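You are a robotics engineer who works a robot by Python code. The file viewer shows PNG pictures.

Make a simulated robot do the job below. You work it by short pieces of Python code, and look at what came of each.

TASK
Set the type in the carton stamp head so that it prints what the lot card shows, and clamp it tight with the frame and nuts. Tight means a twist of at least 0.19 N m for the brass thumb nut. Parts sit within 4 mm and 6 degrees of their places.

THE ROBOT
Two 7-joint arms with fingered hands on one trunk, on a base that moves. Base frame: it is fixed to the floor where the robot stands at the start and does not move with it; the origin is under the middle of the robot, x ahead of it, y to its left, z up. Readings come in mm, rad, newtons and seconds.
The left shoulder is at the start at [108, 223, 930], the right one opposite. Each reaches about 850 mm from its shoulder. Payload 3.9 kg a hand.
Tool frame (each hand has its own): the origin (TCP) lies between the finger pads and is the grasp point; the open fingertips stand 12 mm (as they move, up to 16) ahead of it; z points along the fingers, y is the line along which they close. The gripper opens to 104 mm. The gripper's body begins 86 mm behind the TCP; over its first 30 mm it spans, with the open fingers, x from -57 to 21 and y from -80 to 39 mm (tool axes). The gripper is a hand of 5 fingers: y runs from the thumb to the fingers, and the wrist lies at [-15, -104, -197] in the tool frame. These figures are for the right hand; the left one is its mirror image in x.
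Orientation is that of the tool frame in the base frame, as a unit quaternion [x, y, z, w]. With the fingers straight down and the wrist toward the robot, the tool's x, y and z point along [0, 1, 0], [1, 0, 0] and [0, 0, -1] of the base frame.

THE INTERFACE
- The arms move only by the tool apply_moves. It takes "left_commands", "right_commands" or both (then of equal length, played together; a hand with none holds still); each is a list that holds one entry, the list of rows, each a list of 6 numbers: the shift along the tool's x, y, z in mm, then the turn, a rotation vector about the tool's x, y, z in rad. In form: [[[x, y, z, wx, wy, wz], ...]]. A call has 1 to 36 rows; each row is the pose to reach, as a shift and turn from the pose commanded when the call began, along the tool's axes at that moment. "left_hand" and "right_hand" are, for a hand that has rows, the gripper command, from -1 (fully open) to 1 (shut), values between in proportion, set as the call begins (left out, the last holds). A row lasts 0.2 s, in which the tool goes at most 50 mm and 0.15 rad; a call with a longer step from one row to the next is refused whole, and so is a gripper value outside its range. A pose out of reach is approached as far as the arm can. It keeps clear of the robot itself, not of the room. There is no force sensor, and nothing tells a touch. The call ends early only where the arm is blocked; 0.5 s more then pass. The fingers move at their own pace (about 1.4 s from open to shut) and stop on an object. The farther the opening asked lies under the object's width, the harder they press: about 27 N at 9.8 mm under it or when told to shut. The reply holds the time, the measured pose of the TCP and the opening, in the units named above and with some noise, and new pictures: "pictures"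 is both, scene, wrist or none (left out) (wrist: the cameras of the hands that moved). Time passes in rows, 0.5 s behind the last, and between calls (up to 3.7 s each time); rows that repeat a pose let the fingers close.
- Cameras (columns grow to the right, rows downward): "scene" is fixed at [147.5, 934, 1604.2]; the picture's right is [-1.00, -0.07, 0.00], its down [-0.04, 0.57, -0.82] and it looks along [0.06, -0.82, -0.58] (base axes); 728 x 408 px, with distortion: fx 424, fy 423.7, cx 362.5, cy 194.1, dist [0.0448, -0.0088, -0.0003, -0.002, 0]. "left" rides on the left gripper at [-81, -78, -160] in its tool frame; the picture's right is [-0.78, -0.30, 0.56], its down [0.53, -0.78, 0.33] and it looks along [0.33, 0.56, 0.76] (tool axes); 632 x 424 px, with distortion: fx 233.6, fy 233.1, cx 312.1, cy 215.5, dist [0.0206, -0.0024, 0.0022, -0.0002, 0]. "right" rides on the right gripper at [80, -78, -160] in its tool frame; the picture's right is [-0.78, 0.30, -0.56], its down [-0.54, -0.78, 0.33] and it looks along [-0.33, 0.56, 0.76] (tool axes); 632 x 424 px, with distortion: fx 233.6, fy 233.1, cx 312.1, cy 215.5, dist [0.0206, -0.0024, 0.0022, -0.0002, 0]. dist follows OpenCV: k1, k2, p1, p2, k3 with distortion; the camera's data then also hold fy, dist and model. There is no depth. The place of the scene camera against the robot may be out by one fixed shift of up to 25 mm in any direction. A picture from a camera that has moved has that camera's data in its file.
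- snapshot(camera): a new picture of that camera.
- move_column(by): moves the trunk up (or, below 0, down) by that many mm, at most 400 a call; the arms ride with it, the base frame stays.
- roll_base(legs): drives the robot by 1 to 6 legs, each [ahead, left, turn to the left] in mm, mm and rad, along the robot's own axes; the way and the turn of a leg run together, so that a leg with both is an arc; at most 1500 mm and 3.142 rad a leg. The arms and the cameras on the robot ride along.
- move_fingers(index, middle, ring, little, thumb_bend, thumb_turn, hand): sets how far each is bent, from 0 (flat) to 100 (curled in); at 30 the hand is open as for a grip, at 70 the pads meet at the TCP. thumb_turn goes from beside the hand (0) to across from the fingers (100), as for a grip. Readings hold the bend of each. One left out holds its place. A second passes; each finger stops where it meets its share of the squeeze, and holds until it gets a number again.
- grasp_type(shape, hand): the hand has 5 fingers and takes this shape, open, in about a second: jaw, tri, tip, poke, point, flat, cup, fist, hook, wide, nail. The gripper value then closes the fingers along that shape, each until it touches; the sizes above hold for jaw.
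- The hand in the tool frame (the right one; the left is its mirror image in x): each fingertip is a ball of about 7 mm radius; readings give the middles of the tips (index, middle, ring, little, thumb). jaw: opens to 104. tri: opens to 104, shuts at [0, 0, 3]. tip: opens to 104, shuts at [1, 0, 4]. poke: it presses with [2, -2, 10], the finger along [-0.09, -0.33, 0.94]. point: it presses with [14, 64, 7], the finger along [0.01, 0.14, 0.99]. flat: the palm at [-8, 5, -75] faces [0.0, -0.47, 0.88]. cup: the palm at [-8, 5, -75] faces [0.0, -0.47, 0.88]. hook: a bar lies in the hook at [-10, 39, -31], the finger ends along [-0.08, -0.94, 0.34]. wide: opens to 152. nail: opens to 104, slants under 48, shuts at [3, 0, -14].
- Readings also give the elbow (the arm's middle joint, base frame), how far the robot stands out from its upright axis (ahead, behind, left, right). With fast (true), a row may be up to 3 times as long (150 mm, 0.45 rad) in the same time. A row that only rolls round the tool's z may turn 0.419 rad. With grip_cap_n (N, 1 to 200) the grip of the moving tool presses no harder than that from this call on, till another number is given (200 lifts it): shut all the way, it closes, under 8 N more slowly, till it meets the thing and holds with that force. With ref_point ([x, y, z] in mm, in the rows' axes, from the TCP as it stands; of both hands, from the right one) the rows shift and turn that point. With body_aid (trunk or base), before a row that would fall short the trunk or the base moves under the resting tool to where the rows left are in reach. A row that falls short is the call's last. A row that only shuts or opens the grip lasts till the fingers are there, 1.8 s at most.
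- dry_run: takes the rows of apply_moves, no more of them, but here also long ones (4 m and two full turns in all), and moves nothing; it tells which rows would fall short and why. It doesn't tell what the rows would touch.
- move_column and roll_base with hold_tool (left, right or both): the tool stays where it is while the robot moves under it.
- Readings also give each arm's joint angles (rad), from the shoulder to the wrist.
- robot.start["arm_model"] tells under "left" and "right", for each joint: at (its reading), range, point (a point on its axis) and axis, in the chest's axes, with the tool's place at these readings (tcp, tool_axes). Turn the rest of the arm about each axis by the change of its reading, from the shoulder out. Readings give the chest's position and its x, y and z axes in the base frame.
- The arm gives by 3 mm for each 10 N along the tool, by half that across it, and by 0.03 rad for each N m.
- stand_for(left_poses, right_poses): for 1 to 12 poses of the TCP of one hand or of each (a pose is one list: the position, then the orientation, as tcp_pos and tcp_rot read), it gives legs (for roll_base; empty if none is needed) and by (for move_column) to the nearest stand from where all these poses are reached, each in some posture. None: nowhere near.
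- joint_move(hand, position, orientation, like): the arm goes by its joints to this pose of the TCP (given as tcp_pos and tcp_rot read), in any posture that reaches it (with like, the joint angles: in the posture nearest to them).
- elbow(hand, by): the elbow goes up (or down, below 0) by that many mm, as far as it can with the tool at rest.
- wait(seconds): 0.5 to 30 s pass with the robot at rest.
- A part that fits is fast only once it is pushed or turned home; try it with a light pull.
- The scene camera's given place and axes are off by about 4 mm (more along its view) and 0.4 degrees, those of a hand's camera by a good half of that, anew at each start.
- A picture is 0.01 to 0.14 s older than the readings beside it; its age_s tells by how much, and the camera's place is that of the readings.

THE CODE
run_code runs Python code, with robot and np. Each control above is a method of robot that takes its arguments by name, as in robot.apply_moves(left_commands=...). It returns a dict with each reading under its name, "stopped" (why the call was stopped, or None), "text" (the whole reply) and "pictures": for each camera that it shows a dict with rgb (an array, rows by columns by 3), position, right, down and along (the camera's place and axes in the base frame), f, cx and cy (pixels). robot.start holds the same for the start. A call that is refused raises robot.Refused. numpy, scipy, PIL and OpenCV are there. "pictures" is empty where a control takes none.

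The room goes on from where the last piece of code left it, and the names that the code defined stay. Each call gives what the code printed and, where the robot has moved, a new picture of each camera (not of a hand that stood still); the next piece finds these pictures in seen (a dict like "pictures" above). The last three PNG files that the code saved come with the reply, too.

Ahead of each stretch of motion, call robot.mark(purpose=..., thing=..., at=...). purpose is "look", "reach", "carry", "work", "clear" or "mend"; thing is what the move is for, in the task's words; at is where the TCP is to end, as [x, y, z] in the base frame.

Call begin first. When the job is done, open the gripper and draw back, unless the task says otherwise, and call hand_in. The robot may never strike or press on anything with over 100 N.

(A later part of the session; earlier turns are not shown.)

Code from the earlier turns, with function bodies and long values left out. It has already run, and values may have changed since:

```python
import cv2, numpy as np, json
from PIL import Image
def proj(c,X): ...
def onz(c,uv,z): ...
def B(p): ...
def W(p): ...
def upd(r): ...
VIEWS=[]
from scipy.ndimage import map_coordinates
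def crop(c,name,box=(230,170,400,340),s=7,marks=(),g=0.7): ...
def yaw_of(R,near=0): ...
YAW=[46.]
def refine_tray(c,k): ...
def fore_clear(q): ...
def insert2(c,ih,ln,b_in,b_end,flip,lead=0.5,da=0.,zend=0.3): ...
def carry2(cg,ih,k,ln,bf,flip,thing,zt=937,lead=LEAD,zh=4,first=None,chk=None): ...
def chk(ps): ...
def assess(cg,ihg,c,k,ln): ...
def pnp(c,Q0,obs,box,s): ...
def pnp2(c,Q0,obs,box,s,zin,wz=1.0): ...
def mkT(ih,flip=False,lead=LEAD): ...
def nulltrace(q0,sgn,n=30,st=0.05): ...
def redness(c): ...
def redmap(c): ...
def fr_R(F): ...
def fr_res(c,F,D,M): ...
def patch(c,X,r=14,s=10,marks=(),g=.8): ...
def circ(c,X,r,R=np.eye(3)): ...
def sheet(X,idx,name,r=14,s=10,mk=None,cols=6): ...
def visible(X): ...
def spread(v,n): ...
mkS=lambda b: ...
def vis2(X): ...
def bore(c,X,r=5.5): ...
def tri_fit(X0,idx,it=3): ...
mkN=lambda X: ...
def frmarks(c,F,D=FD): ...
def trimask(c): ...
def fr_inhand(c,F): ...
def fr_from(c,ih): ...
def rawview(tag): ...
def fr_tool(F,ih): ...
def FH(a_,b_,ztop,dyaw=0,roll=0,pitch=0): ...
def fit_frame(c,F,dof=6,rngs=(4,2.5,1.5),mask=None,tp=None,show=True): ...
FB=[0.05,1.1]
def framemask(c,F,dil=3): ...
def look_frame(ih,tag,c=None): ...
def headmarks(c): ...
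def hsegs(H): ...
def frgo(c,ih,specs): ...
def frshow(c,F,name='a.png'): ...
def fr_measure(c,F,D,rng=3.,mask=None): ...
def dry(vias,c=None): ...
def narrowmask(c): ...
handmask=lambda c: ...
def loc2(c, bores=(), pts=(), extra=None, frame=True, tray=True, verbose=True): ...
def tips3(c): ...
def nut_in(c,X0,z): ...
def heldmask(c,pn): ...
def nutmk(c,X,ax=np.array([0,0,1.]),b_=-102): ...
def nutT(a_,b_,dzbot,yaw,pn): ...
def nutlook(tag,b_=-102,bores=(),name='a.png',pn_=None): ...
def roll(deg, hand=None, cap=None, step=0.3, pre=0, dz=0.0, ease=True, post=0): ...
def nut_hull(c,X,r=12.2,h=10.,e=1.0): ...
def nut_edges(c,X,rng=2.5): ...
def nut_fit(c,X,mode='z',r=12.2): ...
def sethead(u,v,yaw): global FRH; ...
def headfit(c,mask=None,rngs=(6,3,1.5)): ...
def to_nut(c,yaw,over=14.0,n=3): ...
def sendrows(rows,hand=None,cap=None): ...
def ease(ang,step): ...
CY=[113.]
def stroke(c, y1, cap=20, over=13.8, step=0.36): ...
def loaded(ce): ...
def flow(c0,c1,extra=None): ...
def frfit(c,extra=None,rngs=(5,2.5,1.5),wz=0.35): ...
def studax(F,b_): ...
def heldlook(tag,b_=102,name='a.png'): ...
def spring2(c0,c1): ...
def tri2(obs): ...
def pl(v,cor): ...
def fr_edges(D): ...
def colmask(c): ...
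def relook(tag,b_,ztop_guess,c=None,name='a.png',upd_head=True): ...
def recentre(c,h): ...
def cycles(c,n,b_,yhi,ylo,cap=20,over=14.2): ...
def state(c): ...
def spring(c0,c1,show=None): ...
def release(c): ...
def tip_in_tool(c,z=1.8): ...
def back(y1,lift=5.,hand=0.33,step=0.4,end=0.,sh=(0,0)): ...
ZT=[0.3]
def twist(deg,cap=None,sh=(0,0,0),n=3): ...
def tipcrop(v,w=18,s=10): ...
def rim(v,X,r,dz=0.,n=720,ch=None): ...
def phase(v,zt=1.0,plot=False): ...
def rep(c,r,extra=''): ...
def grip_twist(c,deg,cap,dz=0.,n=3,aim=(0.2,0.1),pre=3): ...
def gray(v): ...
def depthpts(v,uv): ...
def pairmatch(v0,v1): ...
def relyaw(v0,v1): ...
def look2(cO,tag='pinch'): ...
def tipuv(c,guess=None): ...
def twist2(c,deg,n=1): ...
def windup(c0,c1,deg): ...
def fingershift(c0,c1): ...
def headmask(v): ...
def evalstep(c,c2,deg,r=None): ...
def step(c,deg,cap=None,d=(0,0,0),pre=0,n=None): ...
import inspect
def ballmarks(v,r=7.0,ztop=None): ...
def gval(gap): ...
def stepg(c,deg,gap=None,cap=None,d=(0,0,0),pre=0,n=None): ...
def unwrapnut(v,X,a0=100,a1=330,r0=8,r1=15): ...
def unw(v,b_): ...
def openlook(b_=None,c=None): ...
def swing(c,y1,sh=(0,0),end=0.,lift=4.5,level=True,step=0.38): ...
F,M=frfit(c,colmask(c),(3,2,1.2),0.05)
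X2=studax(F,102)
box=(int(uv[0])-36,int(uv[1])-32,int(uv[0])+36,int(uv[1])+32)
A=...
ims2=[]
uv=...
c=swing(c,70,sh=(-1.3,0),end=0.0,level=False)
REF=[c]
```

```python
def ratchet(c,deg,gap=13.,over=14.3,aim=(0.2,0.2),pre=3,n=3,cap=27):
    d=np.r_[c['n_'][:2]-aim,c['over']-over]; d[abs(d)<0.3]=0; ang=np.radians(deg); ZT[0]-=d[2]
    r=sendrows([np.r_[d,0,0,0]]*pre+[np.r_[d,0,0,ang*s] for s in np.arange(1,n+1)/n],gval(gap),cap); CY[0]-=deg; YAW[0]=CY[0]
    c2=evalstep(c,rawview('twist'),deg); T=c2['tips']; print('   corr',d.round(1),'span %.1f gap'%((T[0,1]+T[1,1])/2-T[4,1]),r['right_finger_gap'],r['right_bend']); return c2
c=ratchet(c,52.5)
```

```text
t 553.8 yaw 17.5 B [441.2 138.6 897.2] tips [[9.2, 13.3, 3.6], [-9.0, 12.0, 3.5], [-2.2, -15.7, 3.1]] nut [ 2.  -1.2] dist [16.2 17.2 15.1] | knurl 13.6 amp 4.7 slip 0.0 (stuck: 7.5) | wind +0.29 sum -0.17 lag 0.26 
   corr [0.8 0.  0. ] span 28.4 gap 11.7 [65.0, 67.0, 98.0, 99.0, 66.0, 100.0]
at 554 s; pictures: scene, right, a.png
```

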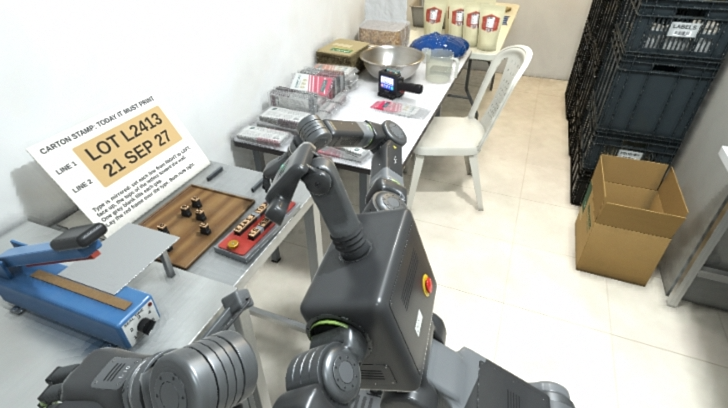

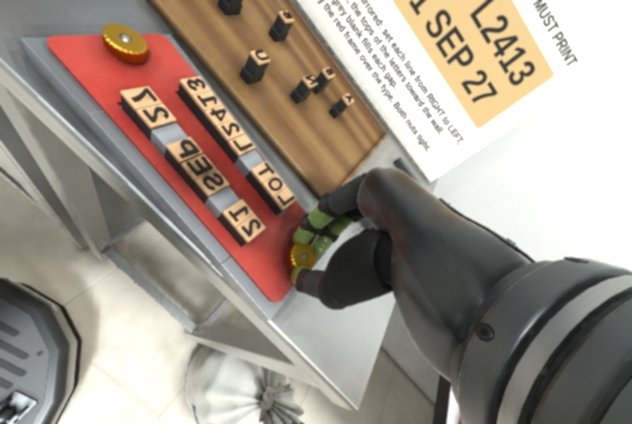

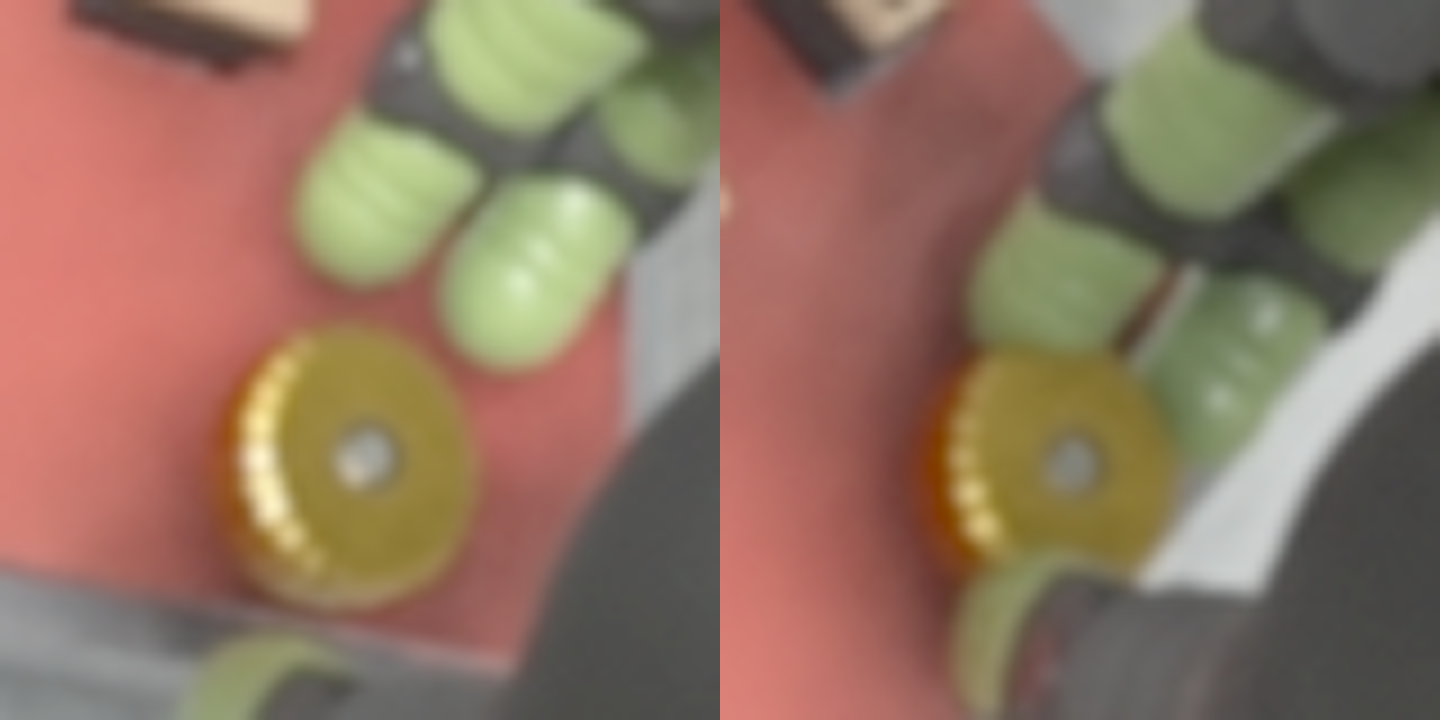

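```python
idx=[i for i,v in enumerate(VIEWS) if i>=160 and 'tips' in v and (v['tips'][0,1]+v['tips'][1,1])/2-v['tips'][4,1]>45 and B(v['tcp'])[2]<902]
print([(i,VIEWS[i]['tag'],int(round(yaw_of(VIEWS[i]['R'],20))),'R' if B(VIEWS[i]['tcp'])[1]<200 else 'L') for i in idx])
def topfit(v,z=2.0):
    uv=tipuv(v); X=np.array(onz(v,uv,(v['tp']+v['tR']@np.r_[0,0,z])[2])).ravel()
    cam=v['position']-X; az=np.arctan2(cam[1],cam[0]); rs=np.arange(9,15.5,0.05); pts=[]
    a_=v['rgb'].astype(float); ch=(a_[...,1]-a_[...,2])/(a_.sum(-1)/3+5)
    for t in az+np.pi+np.radians(np.arange(-85,86,5)):
        e=np.array([np.cos(t),np.sin(t),0]); q=proj(v,X+rs[:,None]*e); y=map_coordinates(ch,[q[:,1],q[:,0]],order=3)
        gr=map_coordinates(a_[...,1]-a_[...,0],[q[-1:,1],q[-1:,0]],order=1)[0]
        if gr>3: continue
        hi,lo=y[:8].mean(),y[-12:].mean()
        if hi-lo<0.25 or lo>0.2: continue
        k=np.where(y<(hi+lo)/2)[0][0]; pts.append((t-az-np.pi,rs[k]))
    p=np.array(pts); A=np.c_[np.ones(len(p)),np.cos(p[:,0]),np.sin(p[:,0])]; s=np.linalg.lstsq(A,p[:,1],rcond=None)[0]
    s2=np.linalg.lstsq(A[:,1:],p[:,1]-12.0,rcond=None)[0]
    return len(p),s.round(2),s2.round(2)
for i in idx:
    v=VIEWS[i]
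    try: print(i,'R' if B(v['tcp'])[1]<200 else 'L',int(round(yaw_of(v['R'],20))),topfit(v))
    except Exception as e: print(i,e)
```

```text
[(161, 'at nut R', 113, 'R'), (163, 'at nut R', 113, 'R'), (165, 'at nut', 120, 'R'), (168, 'at nut', 113, 'R'), (170, 'released', -85, 'R'), (171, 'hover N2', 110, 'R'), (172, 'at N2', 76, 'R'), (179, 'at nut L', 125, 'L'), (181, 'at nut', 125, 'L'), (183, 'at nut', 125, 'L'), (185, 'at nut', 125, 'L'), (187, 'at nut', 125, 'L'), (189, 'at nut', 125, 'L'), (192, 'at nut L', 20, 'L'), (197, 'released', -75, 'L'), (198, 'at nut L', 45, 'L'), (203, 'released', -75, 'L'), (204, 'at nut L', 125, 'L'), (207, 'released', -25, 'L'), (208, 'at nut L', 50, 'L'), (213, 'released', 27, 'L'), (220, 'at nut L', 52, 'L'), (222, 'released', 47, 'L'), (224, 'released', 27, 'L'), (225, 'offset open', 27, 'L'), (228, 'at nut L', 47, 'L'), (229, 'at nut L', 47, 'L'), (231, 'released', 25, 'L'), (232, 'offset open', 25, 'L'), (235, 'at nut R', 110, 'R'), (240, 'released', 50, 'R'), (242, 'recentred', 80, 'R'), (246, 'released', 44, 'R'), (249, 'open', 100, 'R'), (253, 'open', 70, 'R')]
161 R 113 (25, array([12.56, -0.05,  0.16]), array([0.7 , 0.14]))
163 R 113 (30, array([12.53, -0.18,  0.08]), array([0.52, 0.09]))
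165 R 120 (26, array([12.55, -0.4 ,  0.06]), array([0.32, 0.01]))
168 R 113 (30, array([12.33,  0.08,  0.03]), array([0.52, 0.04]))
170 R -85 (29, array([11.42, -0.36, -0.8 ]), array([-1.12, -0.81]))
171 too many indices for array: array is 1-dimensional, but 2 were indexed
172 R 76 (3, array([ 8.59,  9.18, -1.69]), array([1.74, 0.15]))
179 L 125 (4, array([-9.94, 22.71,  7.18]), array([ 4.12, -4.66]))
181 L 125 (28, array([12.38, -0.52, -0.04]), array([-0.04, -0.03]))
183 L 125 (27, array([12.41, -0.72, -0.  ]), array([-0.19,  0.  ]))
185 L 125 (26, array([12.24, -0.68, -0.15]), array([-0.38, -0.13]))
187 L 125 (27, array([12.35, -0.86, -0.13]), array([-0.41, -0.14]))
189 L 125 (30, array([12.43, -1.03, -0.21]), array([-0.47, -0.2 ]))
192 L 20 (30, array([13.06, -0.65,  0.52]), array([0.71, 0.49]))
197 L -75 (35, array([12.27, -0.63,  0.79]), array([-0.29,  0.79]))
198 L 45 (23, array([13.25, -0.8 ,  0.78]), array([0.69, 0.41]))
203 L -75 (33, array([12.54, -0.89,  0.68]), array([-0.2 ,  0.68]))
204 L 125 (27, array([12.49, -1.01, -0.15]), array([-0.38, -0.15]))
207 L -25 (27, array([13.01, -0.98,  0.76]), array([0.3 , 0.75]))
208 L 50 (24, array([12.72, -0.3 ,  0.34]), array([0.55, 0.14]))
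213 L 27 (22, array([13.1 , -0.87,  0.23]), array([ 0.32, -0.16]))
220 L 52 (26, array([13.11, -0.78,  0.54]), array([0.55, 0.23]))
222 L 47 (22, array([13.28, -0.97,  0.63]), array([0.49, 0.15]))
224 L 27 (24, array([12.76, -0.44,  0.37]), array([0.49, 0.27]))
225 L 27 (27, array([13.09, -0.95,  0.33]), array([0.39, 0.27]))
228 L 47 (21, array([13.53, -1.33,  0.71]), array([ 0.09, -0.28]))
229 L 47 (26, array([12.53, -0.3 ,  0.41]), array([0.34, 0.33]))
231 L 25 (18, array([13.3 , -0.91,  0.59]), array([ 0.14, -0.37]))
232 L 25 (27, array([13.17, -0.99,  0.48]), array([0.46, 0.42]))
235 R 110 (35, array([12.46, -0.69,  0.23]), array([-0.1 ,  0.23]))
240 R 50 (28, array([12.52, -0.22,  0.11]), array([0.47, 0.12]))
242 R 80 (29, array([12.24, -0.13,  0.09]), array([0.19, 0.1 ]))
246 R 44 (35, array([12.63, -0.26,  0.25]), array([0.54, 0.25]))
249 R 100 (27, array([12.24, -0.37, -0.05]), array([-0.06, -0.06]))
253 R 70 (31, array([12.29, -0.38, -0.07]), array([-0.01, -0.06]))
at 554 s; pictures: none, as the robot has not moved
```

```python
def roll(c,deg,d=(0,0,0),step=0.33):
    ang=np.radians(deg); n=int(np.ceil(ang/step)); d=np.array(d,float); ZT[0]-=d[2]
    r=sendrows([np.r_[d*s,0,0,ang*s] for s in np.arange(1,n+1)/n]); CY[0]-=deg; YAW[0]=CY[0]
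    c2=evalstep(c,rawview('twist'),deg); T=c2['tips']; print('   span %.1f gap'%((T[0,1]+T[1,1])/2-T[4,1]),r['right_finger_gap'],r['right_bend']); return c2
c=roll(c,82.5,d=(0.6,-0.4,0))
```

```text
t 555.4 yaw -65.0 B [440.9 139.9 898. ] tips [[9.4, 12.8, 3.7], [-8.6, 12.1, 4.1], [-0.4, -16.1, 2.5]] nut [ 0.6 -0.2] dist [15.7 15.4 15.9] | knurl 6.1 amp 0.9 slip 0.2 (stuck: 7.5) | wind +0.00 sum -0.17 lag -0.23 
   span 28.6 gap 9.7 [66.0, 66.0, 97.0, 98.0, 65.0, 100.0]
at 555 s; pictures: scene, right, a.png
```

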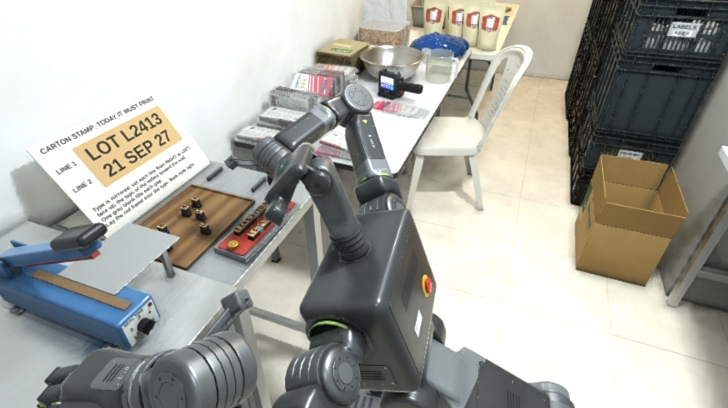

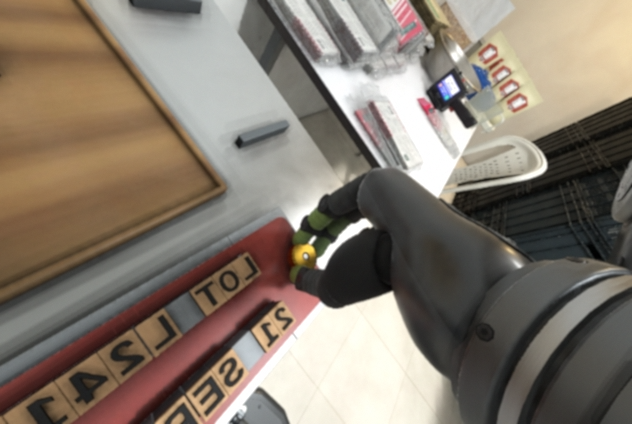

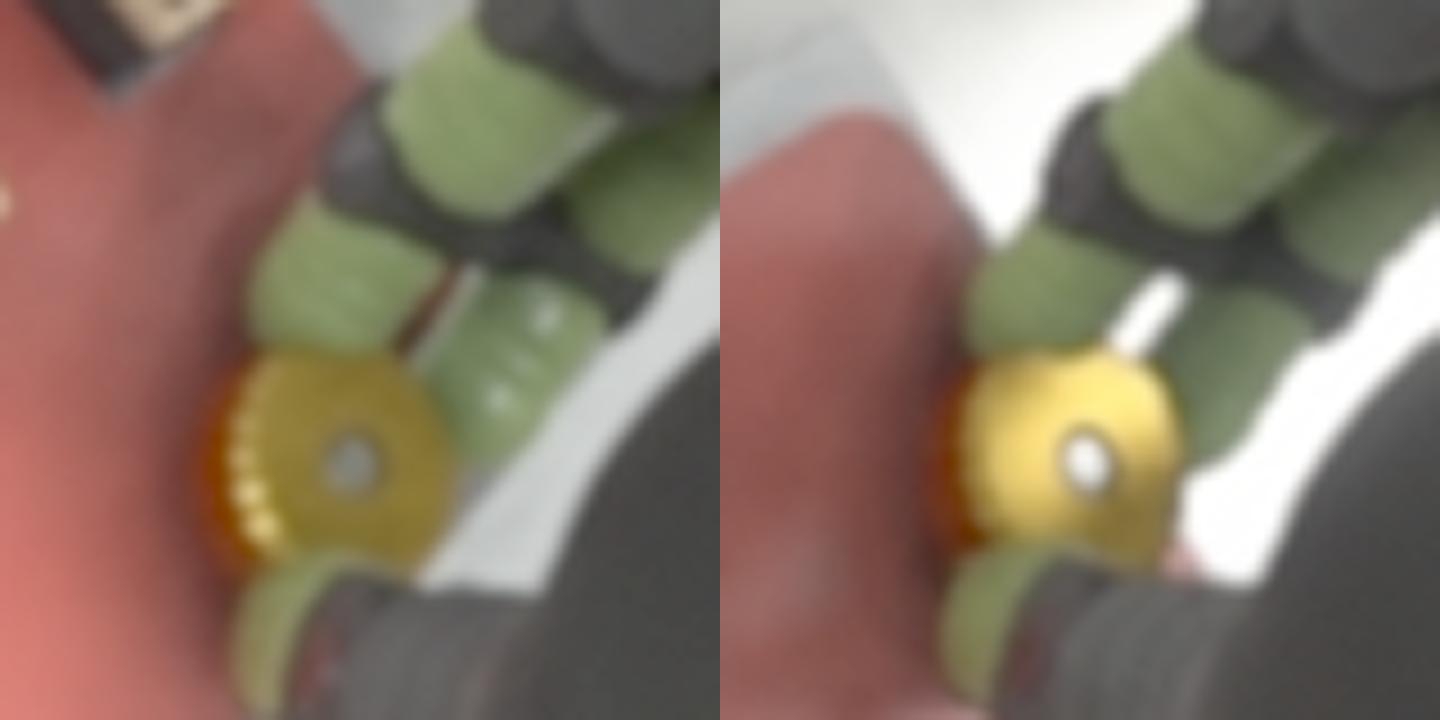

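```python
c=swing(c,105,sh=(0.3,-0.3),end=-0.3,level=False); REF.append(c); print(topfit(c))
```

```text
swing t 558.3 12 rows None lev [0. 0. 0.]
frame [446.74 244.63 879.75 -92.94] 57 sd [0.07 0.14 0.18 0.06] rms 0.11
over frame 15.49 stud axis in tool [-1.67  2.69] stud tip [-0.9   1.26] knurl 13.9 13.8 4.9 tool z [ 0.006 -0.009 -1.   ] [[8.1, 24.8, 4.1], [-8.7, 24.0, 4.1], [-0.3, -25.2, 3.2]]
(28, array([12.28, -0.36, -0.13]), array([ 0.01, -0.12]))
at 558 s; pictures: scene, right, a.png
```

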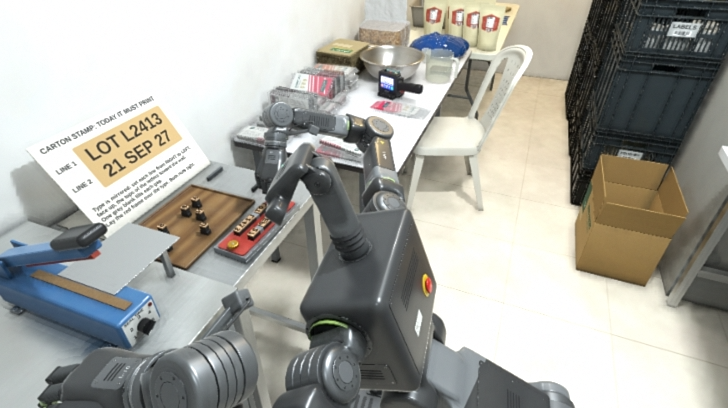

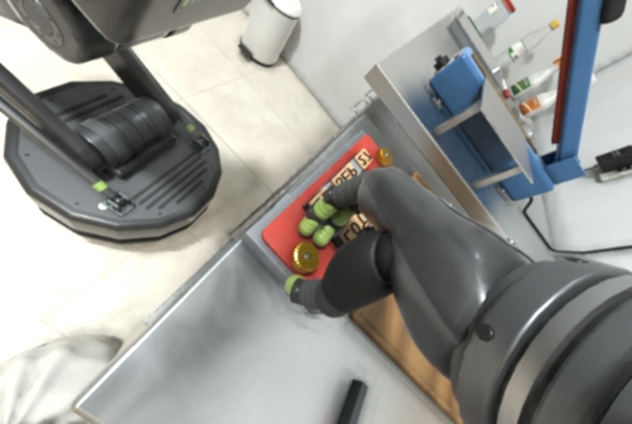

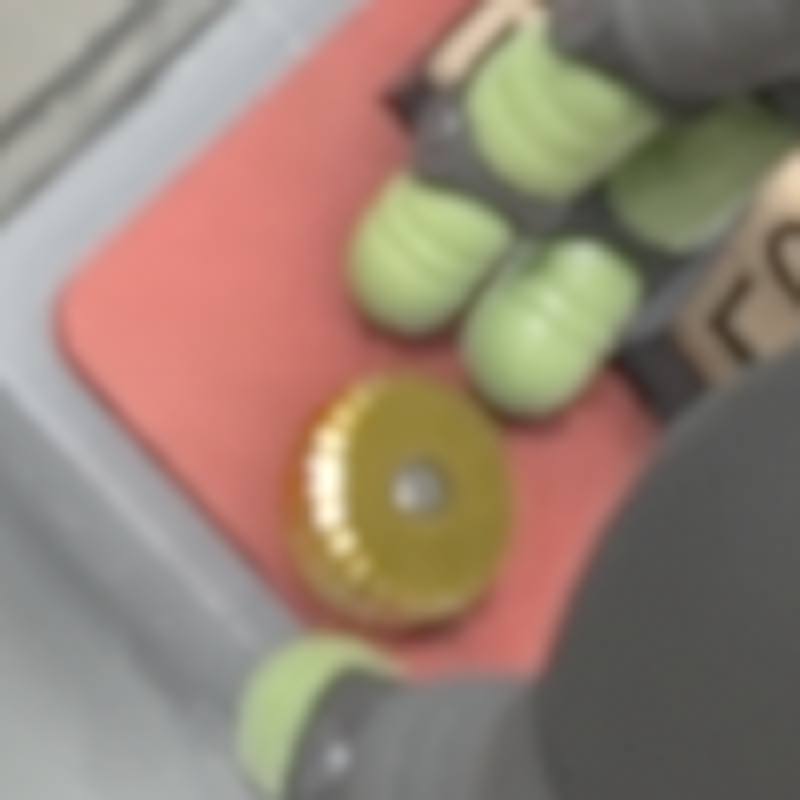

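```python
def ratchet(c,deg,gap=13.,over=14.3,aim=(0.2,0.2),pre=3,n=3,cap=27,fast=False):
    d=np.r_[c['n_'][:2]-aim,c['over']-over]; d[abs(d)<0.3]=0; ang=np.radians(deg); ZT[0]-=d[2]
    rows=[np.r_[d,0,0,0]]*pre+[np.r_[d,0,0,ang*s] for s in np.arange(1,n+1)/n]
    kw=dict(fast=True) if fast else {}
    r=upd(robot.apply_moves(right_commands=[[[float(x) for x in q] for q in rows]],right_hand=float(gval(gap)),grip_cap_n=cap,pictures='wrist',**kw)); CY[0]-=deg; YAW[0]=CY[0]
    c2=evalstep(c,rawview('twist'),deg); c2['early']=r['pictures']['right']; T=c2['tips']; print('   corr',d.round(1),'span %.1f gap'%((T[0,1]+T[1,1])/2-T[4,1]),r['right_finger_gap'],r['right_bend'],{k:v for k,v in c2['early'].items() if 'age' in k})
    e=dict(c2); e['rgb']=c2['early']['rgb'].astype(c2['rgb'].dtype)
    Image.fromarray(np.hstack([crop(v,None,box=(265,205,345,305),s=8,g=.6) for v in (e,c2)])).save('a.png'); spring(e,c2); c2['e']=e
    return c2
c=ratchet(c,67.5,gap=12.5,over=14.6)
```

```text
t 560.0 yaw 37.5 B [444.  140.  896.3] tips [[9.0, 11.5, 4.1], [-9.2, 6.6, 1.8], [-7.3, -8.1, -0.4]] nut [ 7.3 -1.1] dist [12.7 18.2 16.2] | knurl 5.7 amp 4.3 slip -0.7 (stuck: 7.5) | wind +0.05 sum -0.12 lag 0.04 
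   corr [-1.1  1.1  0.9] span 17.1 gap 10.9 [66.0, 71.0, 100.0, 100.0, 66.0, 100.0] {'age_s': 0.04}
n 264 near 31 turn deg (u,v,z) [ 0.014 -0.035  0.074] TCP shift [ 0.53  0.44 -0.33] sd [0.01 0.01 0.01 0.06 0.11 0.07] mad 0.04 -> twist -0.04 N m
at 560 s; pictures: scene, right, a.png
```

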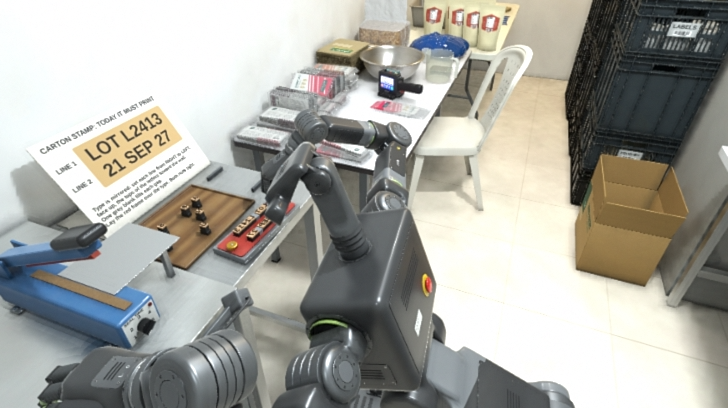

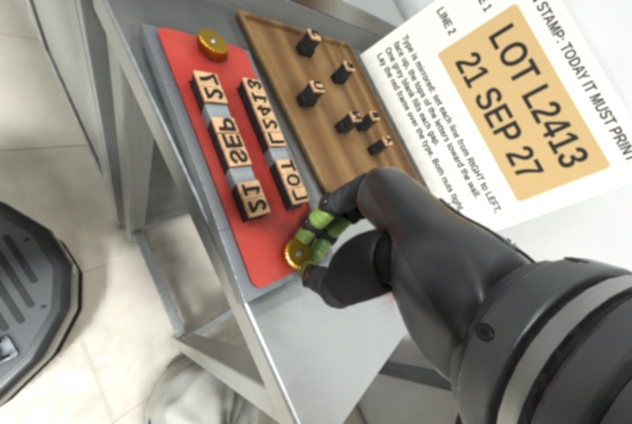

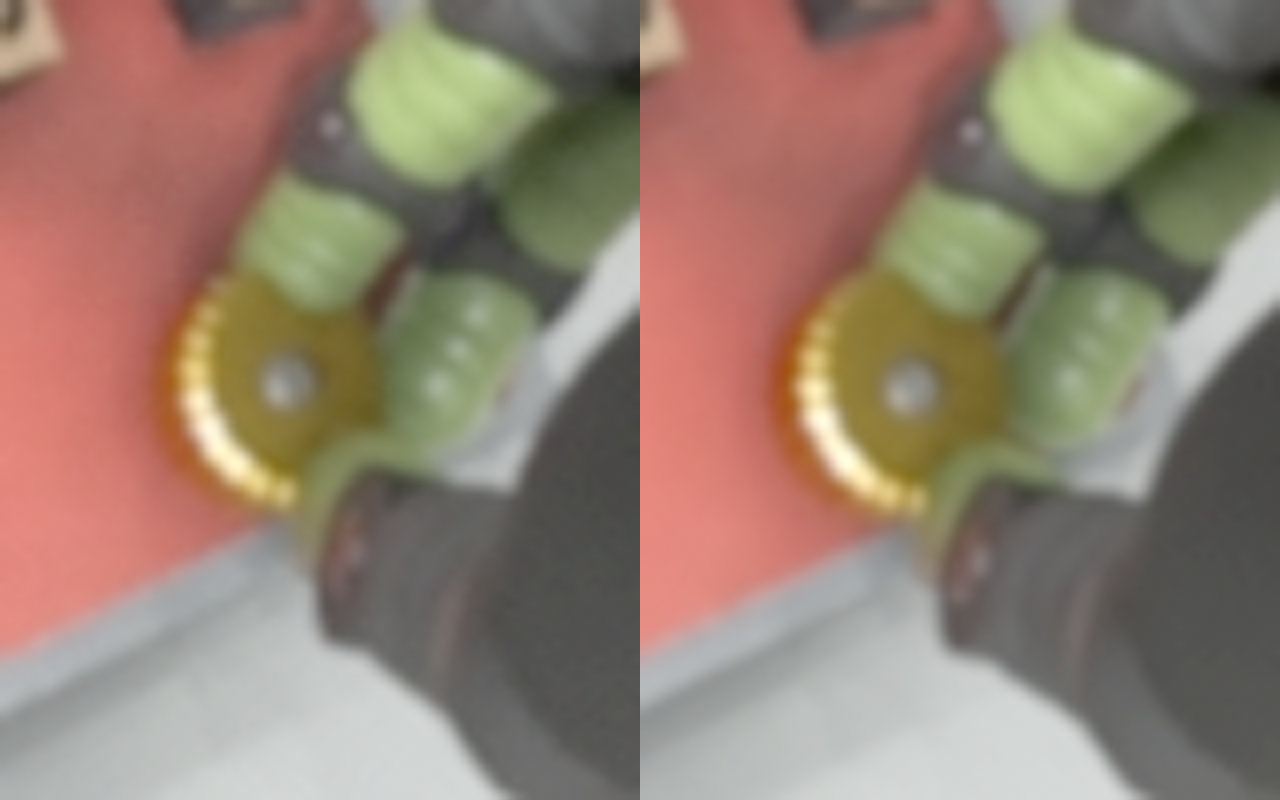

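```python
F,M=frfit(c,colmask(c),(8,5,3,2,1.2),0.05); ax=studax(F,-102); print('over',c['tp'][2]-F[2],'stud',B(ax).round(1),'tool',B(c['tp']).round(1),'stud in tool',(c['tR'].T@(ax+[0,0,8]-c['tp'])).round(1))
v0=REF[-1]; print('before: stud',B(v0['ax']).round(1),'tool',B(v0['tp']).round(1))
o=relyaw(v0,c); dcmd=B(v0['tR']@np.array([-1.1,1.1,.9])); print(o,'sprung',(o[3]-dcmd).round(2),'in tool',(c['tR'].T@W(o[3]-dcmd)).round(2))
s=robot.snapshot(camera='scene'); im=s['pictures']['scene']['rgb']; Image.fromarray(im[170:280,200:330]).resize((1040,880),Image.LANCZOS).save('s.png')
Image.fromarray(c['rgb'].astype(np.uint8)).resize((1264,848),Image.LANCZOS).save('b.png')
```

```text
frame [444.22 248.31 882.27 -93.93] 58 sd [0.06 0.06 0.08 0.04] rms 0.10
over 13.185670015054143 stud [437.4 146.7 882.3] tool [442.6 140.2 895.5] stud in tool [ 8.4 -0.1  5.1]
before: stud [441.7 143.  879.7] tool [440.8 140.  895.2]
(np.float64(-67.32828261188348), np.float64(0.4566180657324746), 4, array([3.186, 0.707, 0.395])) sprung [ 2.41 -0.63  1.3 ] in tool [-1.99  1.52 -1.27]
at 560 s; pictures: s.png, b.png
```

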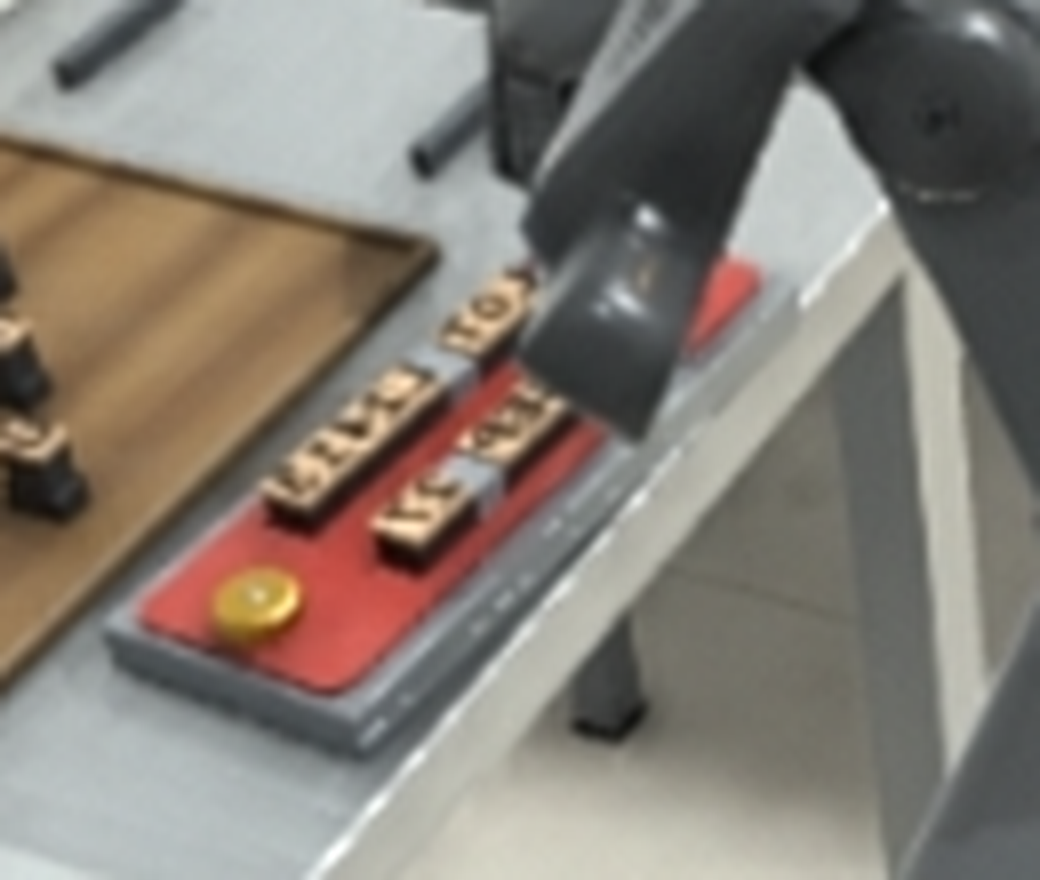

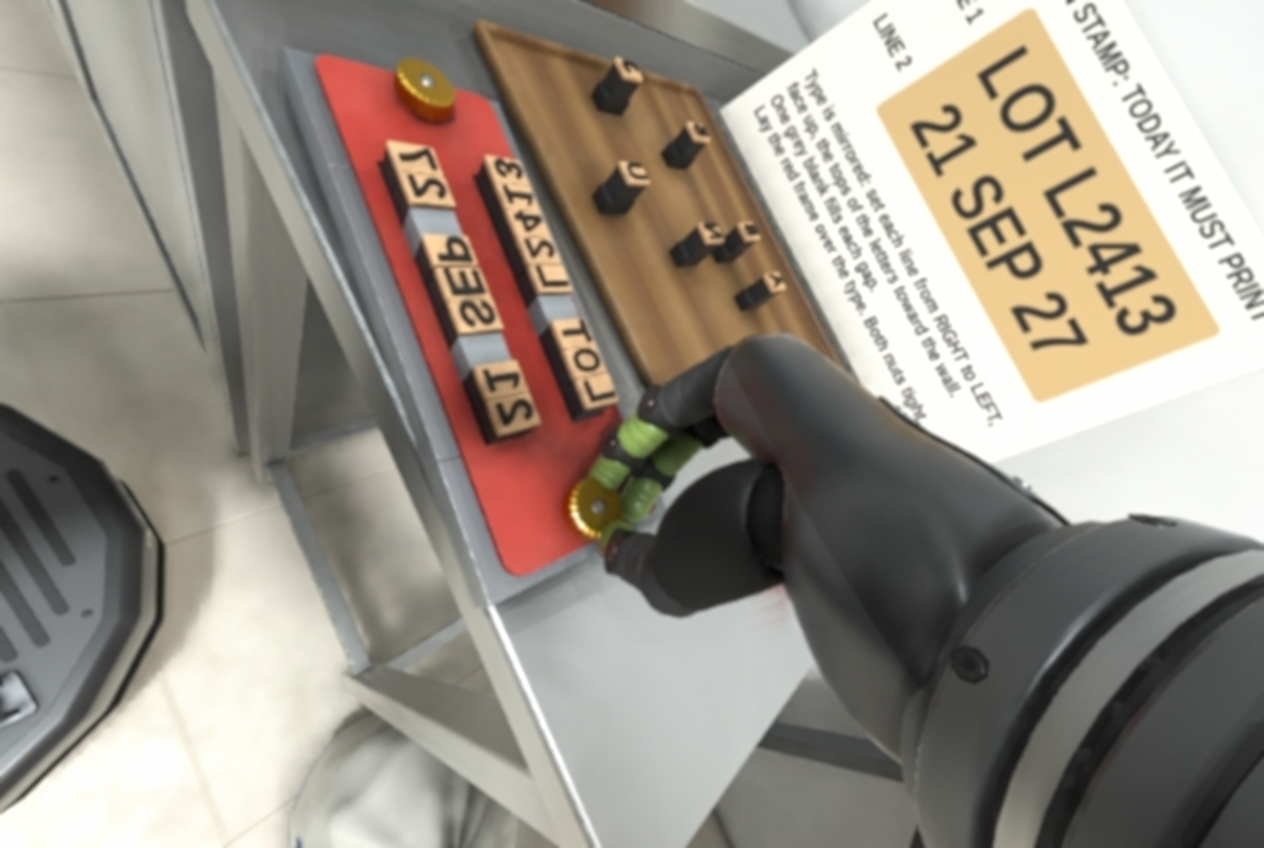

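```python
from PIL import ImageDraw
def studcrop(v,h=17,s=7):
    uv=tipuv(v); M_=np.array([[1/s,0,uv[0]-h],[0,1/s,uv[1]-h]]); im=cv2.warpAffine(v['rgb'].astype(np.float32),M_,(2*h*s,2*h*s),flags=cv2.INTER_CUBIC|cv2.WARP_INVERSE_MAP)
    im=(np.clip(im/255,0,1)**.75*255).astype(np.uint8); return im
def lab(im,t):
    I=Image.fromarray(im); ImageDraw.Draw(I).text((3,3),t,fill=(0,0,255)); return np.array(I)
print(len(VIEWS),[ (i,VIEWS[i]['tag']) for i in range(248,len(VIEWS))])
r1=[161,163,165,168,235,249]; r2=[181,183,185,187,189,204]; r3=[256,253,242,240,208,229]
Image.fromarray(np.vstack([np.hstack([lab(studcrop(VIEWS[i]),str(i)) for i in r_]) for r_ in (r1,r2,r3)])).save('a.png')
```

```text
258 [(248, 'twist'), (249, 'open'), (250, 'twist'), (251, 'twist'), (252, 'twist'), (253, 'open'), (254, 'twist'), (255, 'twist'), (256, 'open'), (257, 'twist')]
at 560 s; pictures: a.png
```

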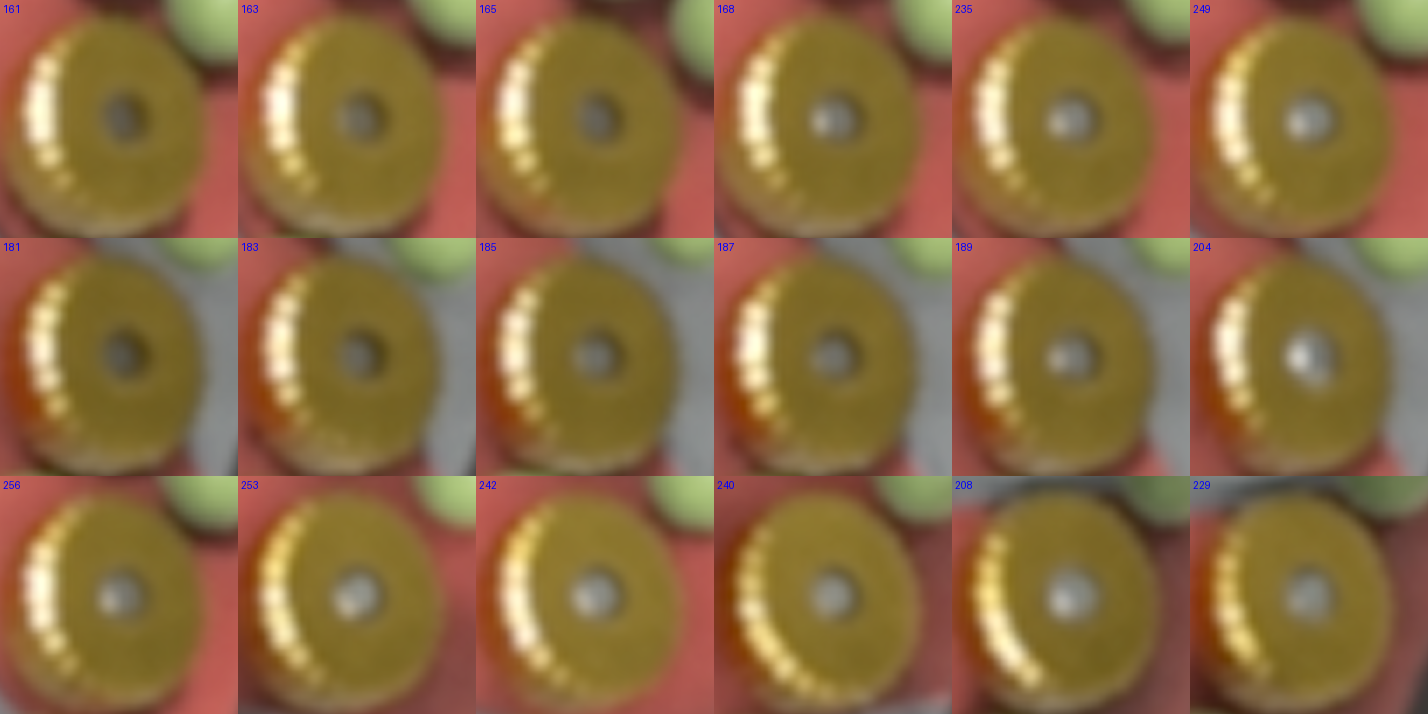

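```python
def studprof(v,z=2.5):
    uv=tipuv(v); X=np.array(onz(v,uv,(v['tp']+v['tR']@np.r_[0,0,z])[2])).ravel(); cam=v['position']-X; e=-np.r_[cam[:2],0]/np.hypot(*cam[:2]); f_=np.cross([0,0,1],e)
    ss=np.arange(-14,16,0.1); a_=v['rgb'].astype(float)
    P=np.array([[map_coordinates(a_[...,k],proj(v,X+ss[:,None]*e+o*f_)[:,::-1].T,order=3) for k in range(3)] for o in (-.8,0,.8)]).mean(0)
    # align on the far edge of the nut (green falls)
    ch=(P[1]-P[2])/(P.mean(0)+5); k0=np.searchsorted(ss,8.5); hi=ch[k0:k0+8].mean(); lo=ch[-8:].mean(); k=k0+np.where(ch[k0:]<(hi+lo)/2)[0][0]
    ref=P[1][(abs(ss)>5.5)&(abs(ss)<7.5)].mean()
    return ss-ss[k]+12,P/ref
def plotprofs(ids,name):
    Wd,H=1300,800; I=Image.new('RGB',(Wd,H),'white'); D=ImageDraw.Draw(I); cols=['black','red','green','blue','magenta','orange','cyan','brown','gray']
    for j,i in enumerate(ids):
        x,P=studprof(VIEWS[i]); k=(x>-7)&(x<7)
        for ch,off in ((1,0),(2,0)):
            D.line([((a+7)/14*Wd,H-b*H/1.9) for a,b in zip(x[k],P[ch][k])],fill=cols[j],width=2)
        D.text((10,10+14*j),str(i),fill=cols[j])
    for a in range(-6,7): D.line([((a+7)/14*Wd,H-12),((a+7)/14*Wd,H)],fill='black')
    I.save(name)
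plotprofs([163,165,168,235,249,256],'a.png'); plotprofs([183,185,187,189,204],'b.png'); plotprofs([240,246,250,257,208,220,229],'s.png')
```

```text
at 560 s; pictures: a.png, b.png, s.png
```

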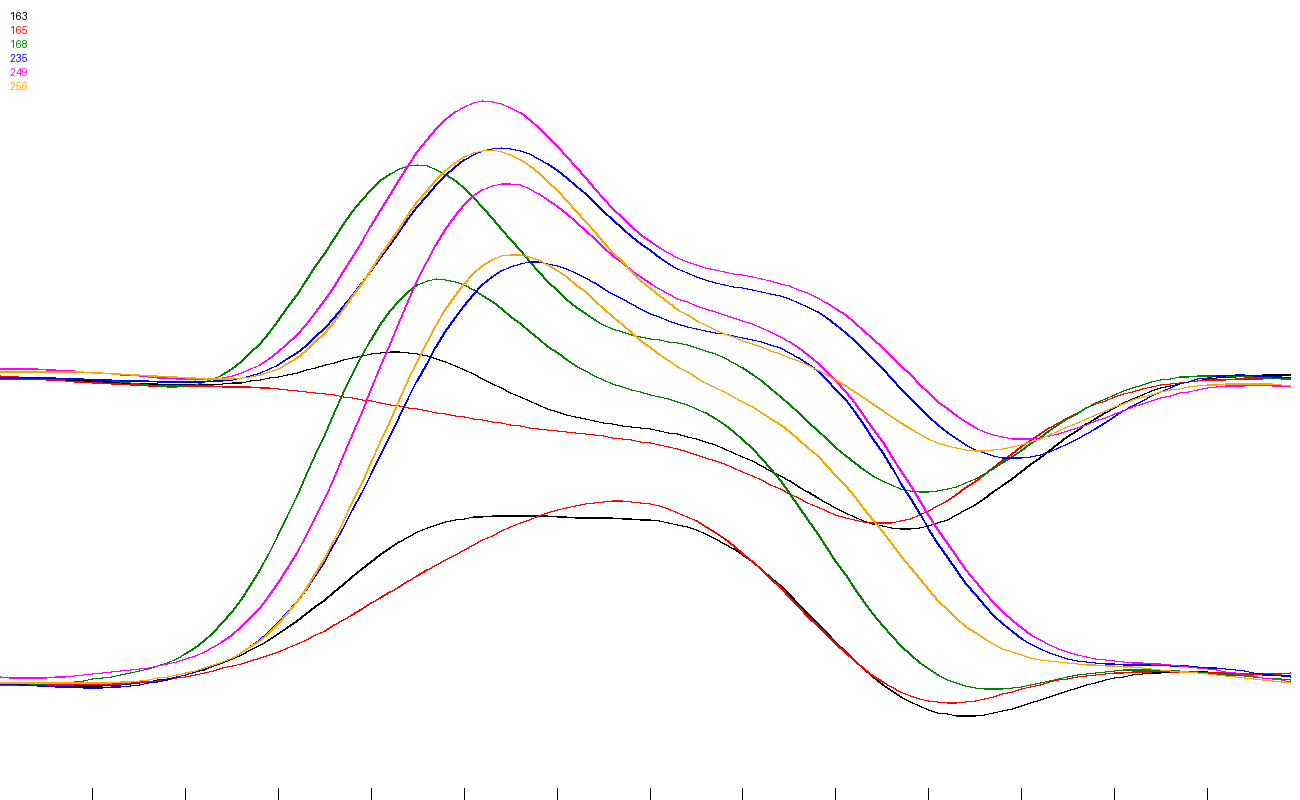

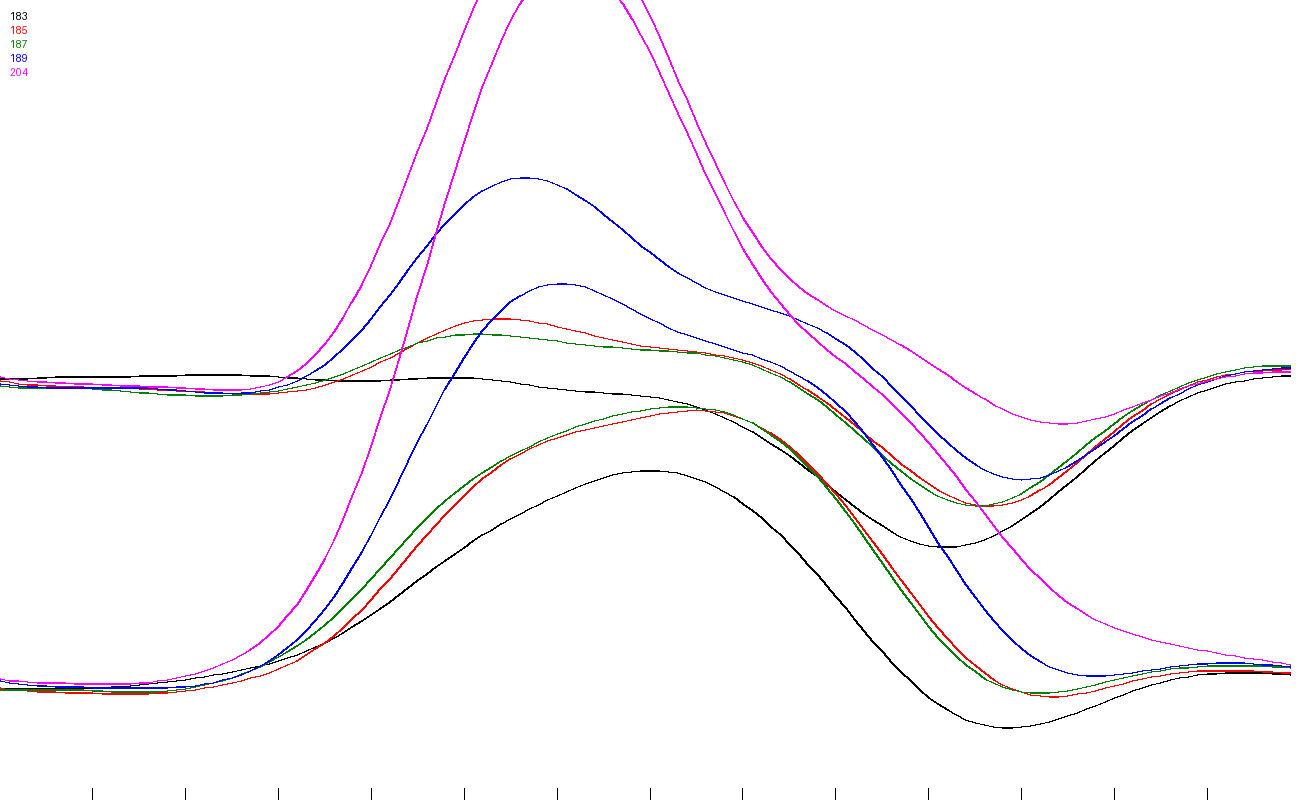

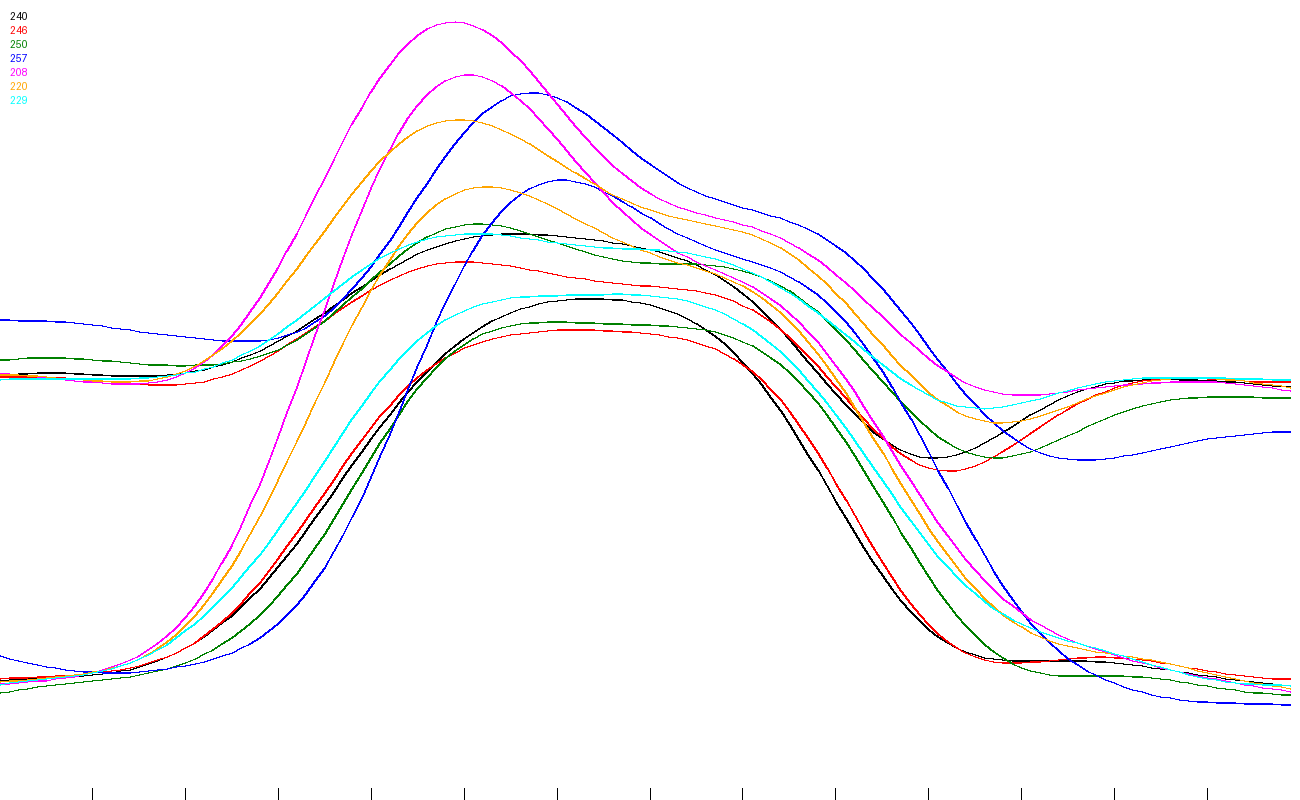

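```python
sethead(F[0]+.2,F[1]+.2,F[3]+90)
robot.mark(purpose='mend',thing='brass thumb nut',at=[float(x) for x in ax+[0,0,15]])
ang=-np.radians(67.5); rows=[np.r_[0,0,-1.5,0,0,0],np.r_[0.5,0,-3.5,0,0,0],np.r_[3.5,-0.3,-5,0,0,0],np.r_[6.0,-0.6,-5,0,0,ang*.1]]
for s,zz in zip([.4,.72,1.],[5,4.2,3.3]): rows.append(np.r_[6.0,-0.6,-zz,0,0,ang*s])
rows.append(np.r_[6.0,-0.6,-1.8,0,0,ang])
r=sendrows(rows,0.33); CY[0]=105; YAW[0]=105
c=openlook(); REF.append(c)
def cmpk(a_,b_,name='b.png'):
    Image.fromarray(np.hstack([studcrop(v,20,14) for v in (a_,b_)])).save(name)
cmpk(REF[-2],REF[-1])
```

```text
frame [444.42 249.11 880.87 -94.33] 56 sd [0.07 0.14 0.19 0.06] rms 0.13
over frame 15.07 stud axis in tool [0.81 2.46] stud tip [1.9  1.44] knurl 14.3 14.0 3.7 tool z [ 0.005 -0.009 -1.   ] [[9.1, 25.1, 4.5], [-8.1, 24.0, 4.4], [-0.4, -24.7, 3.1]]
at 562 s; pictures: scene, right, a.png, b.png
```

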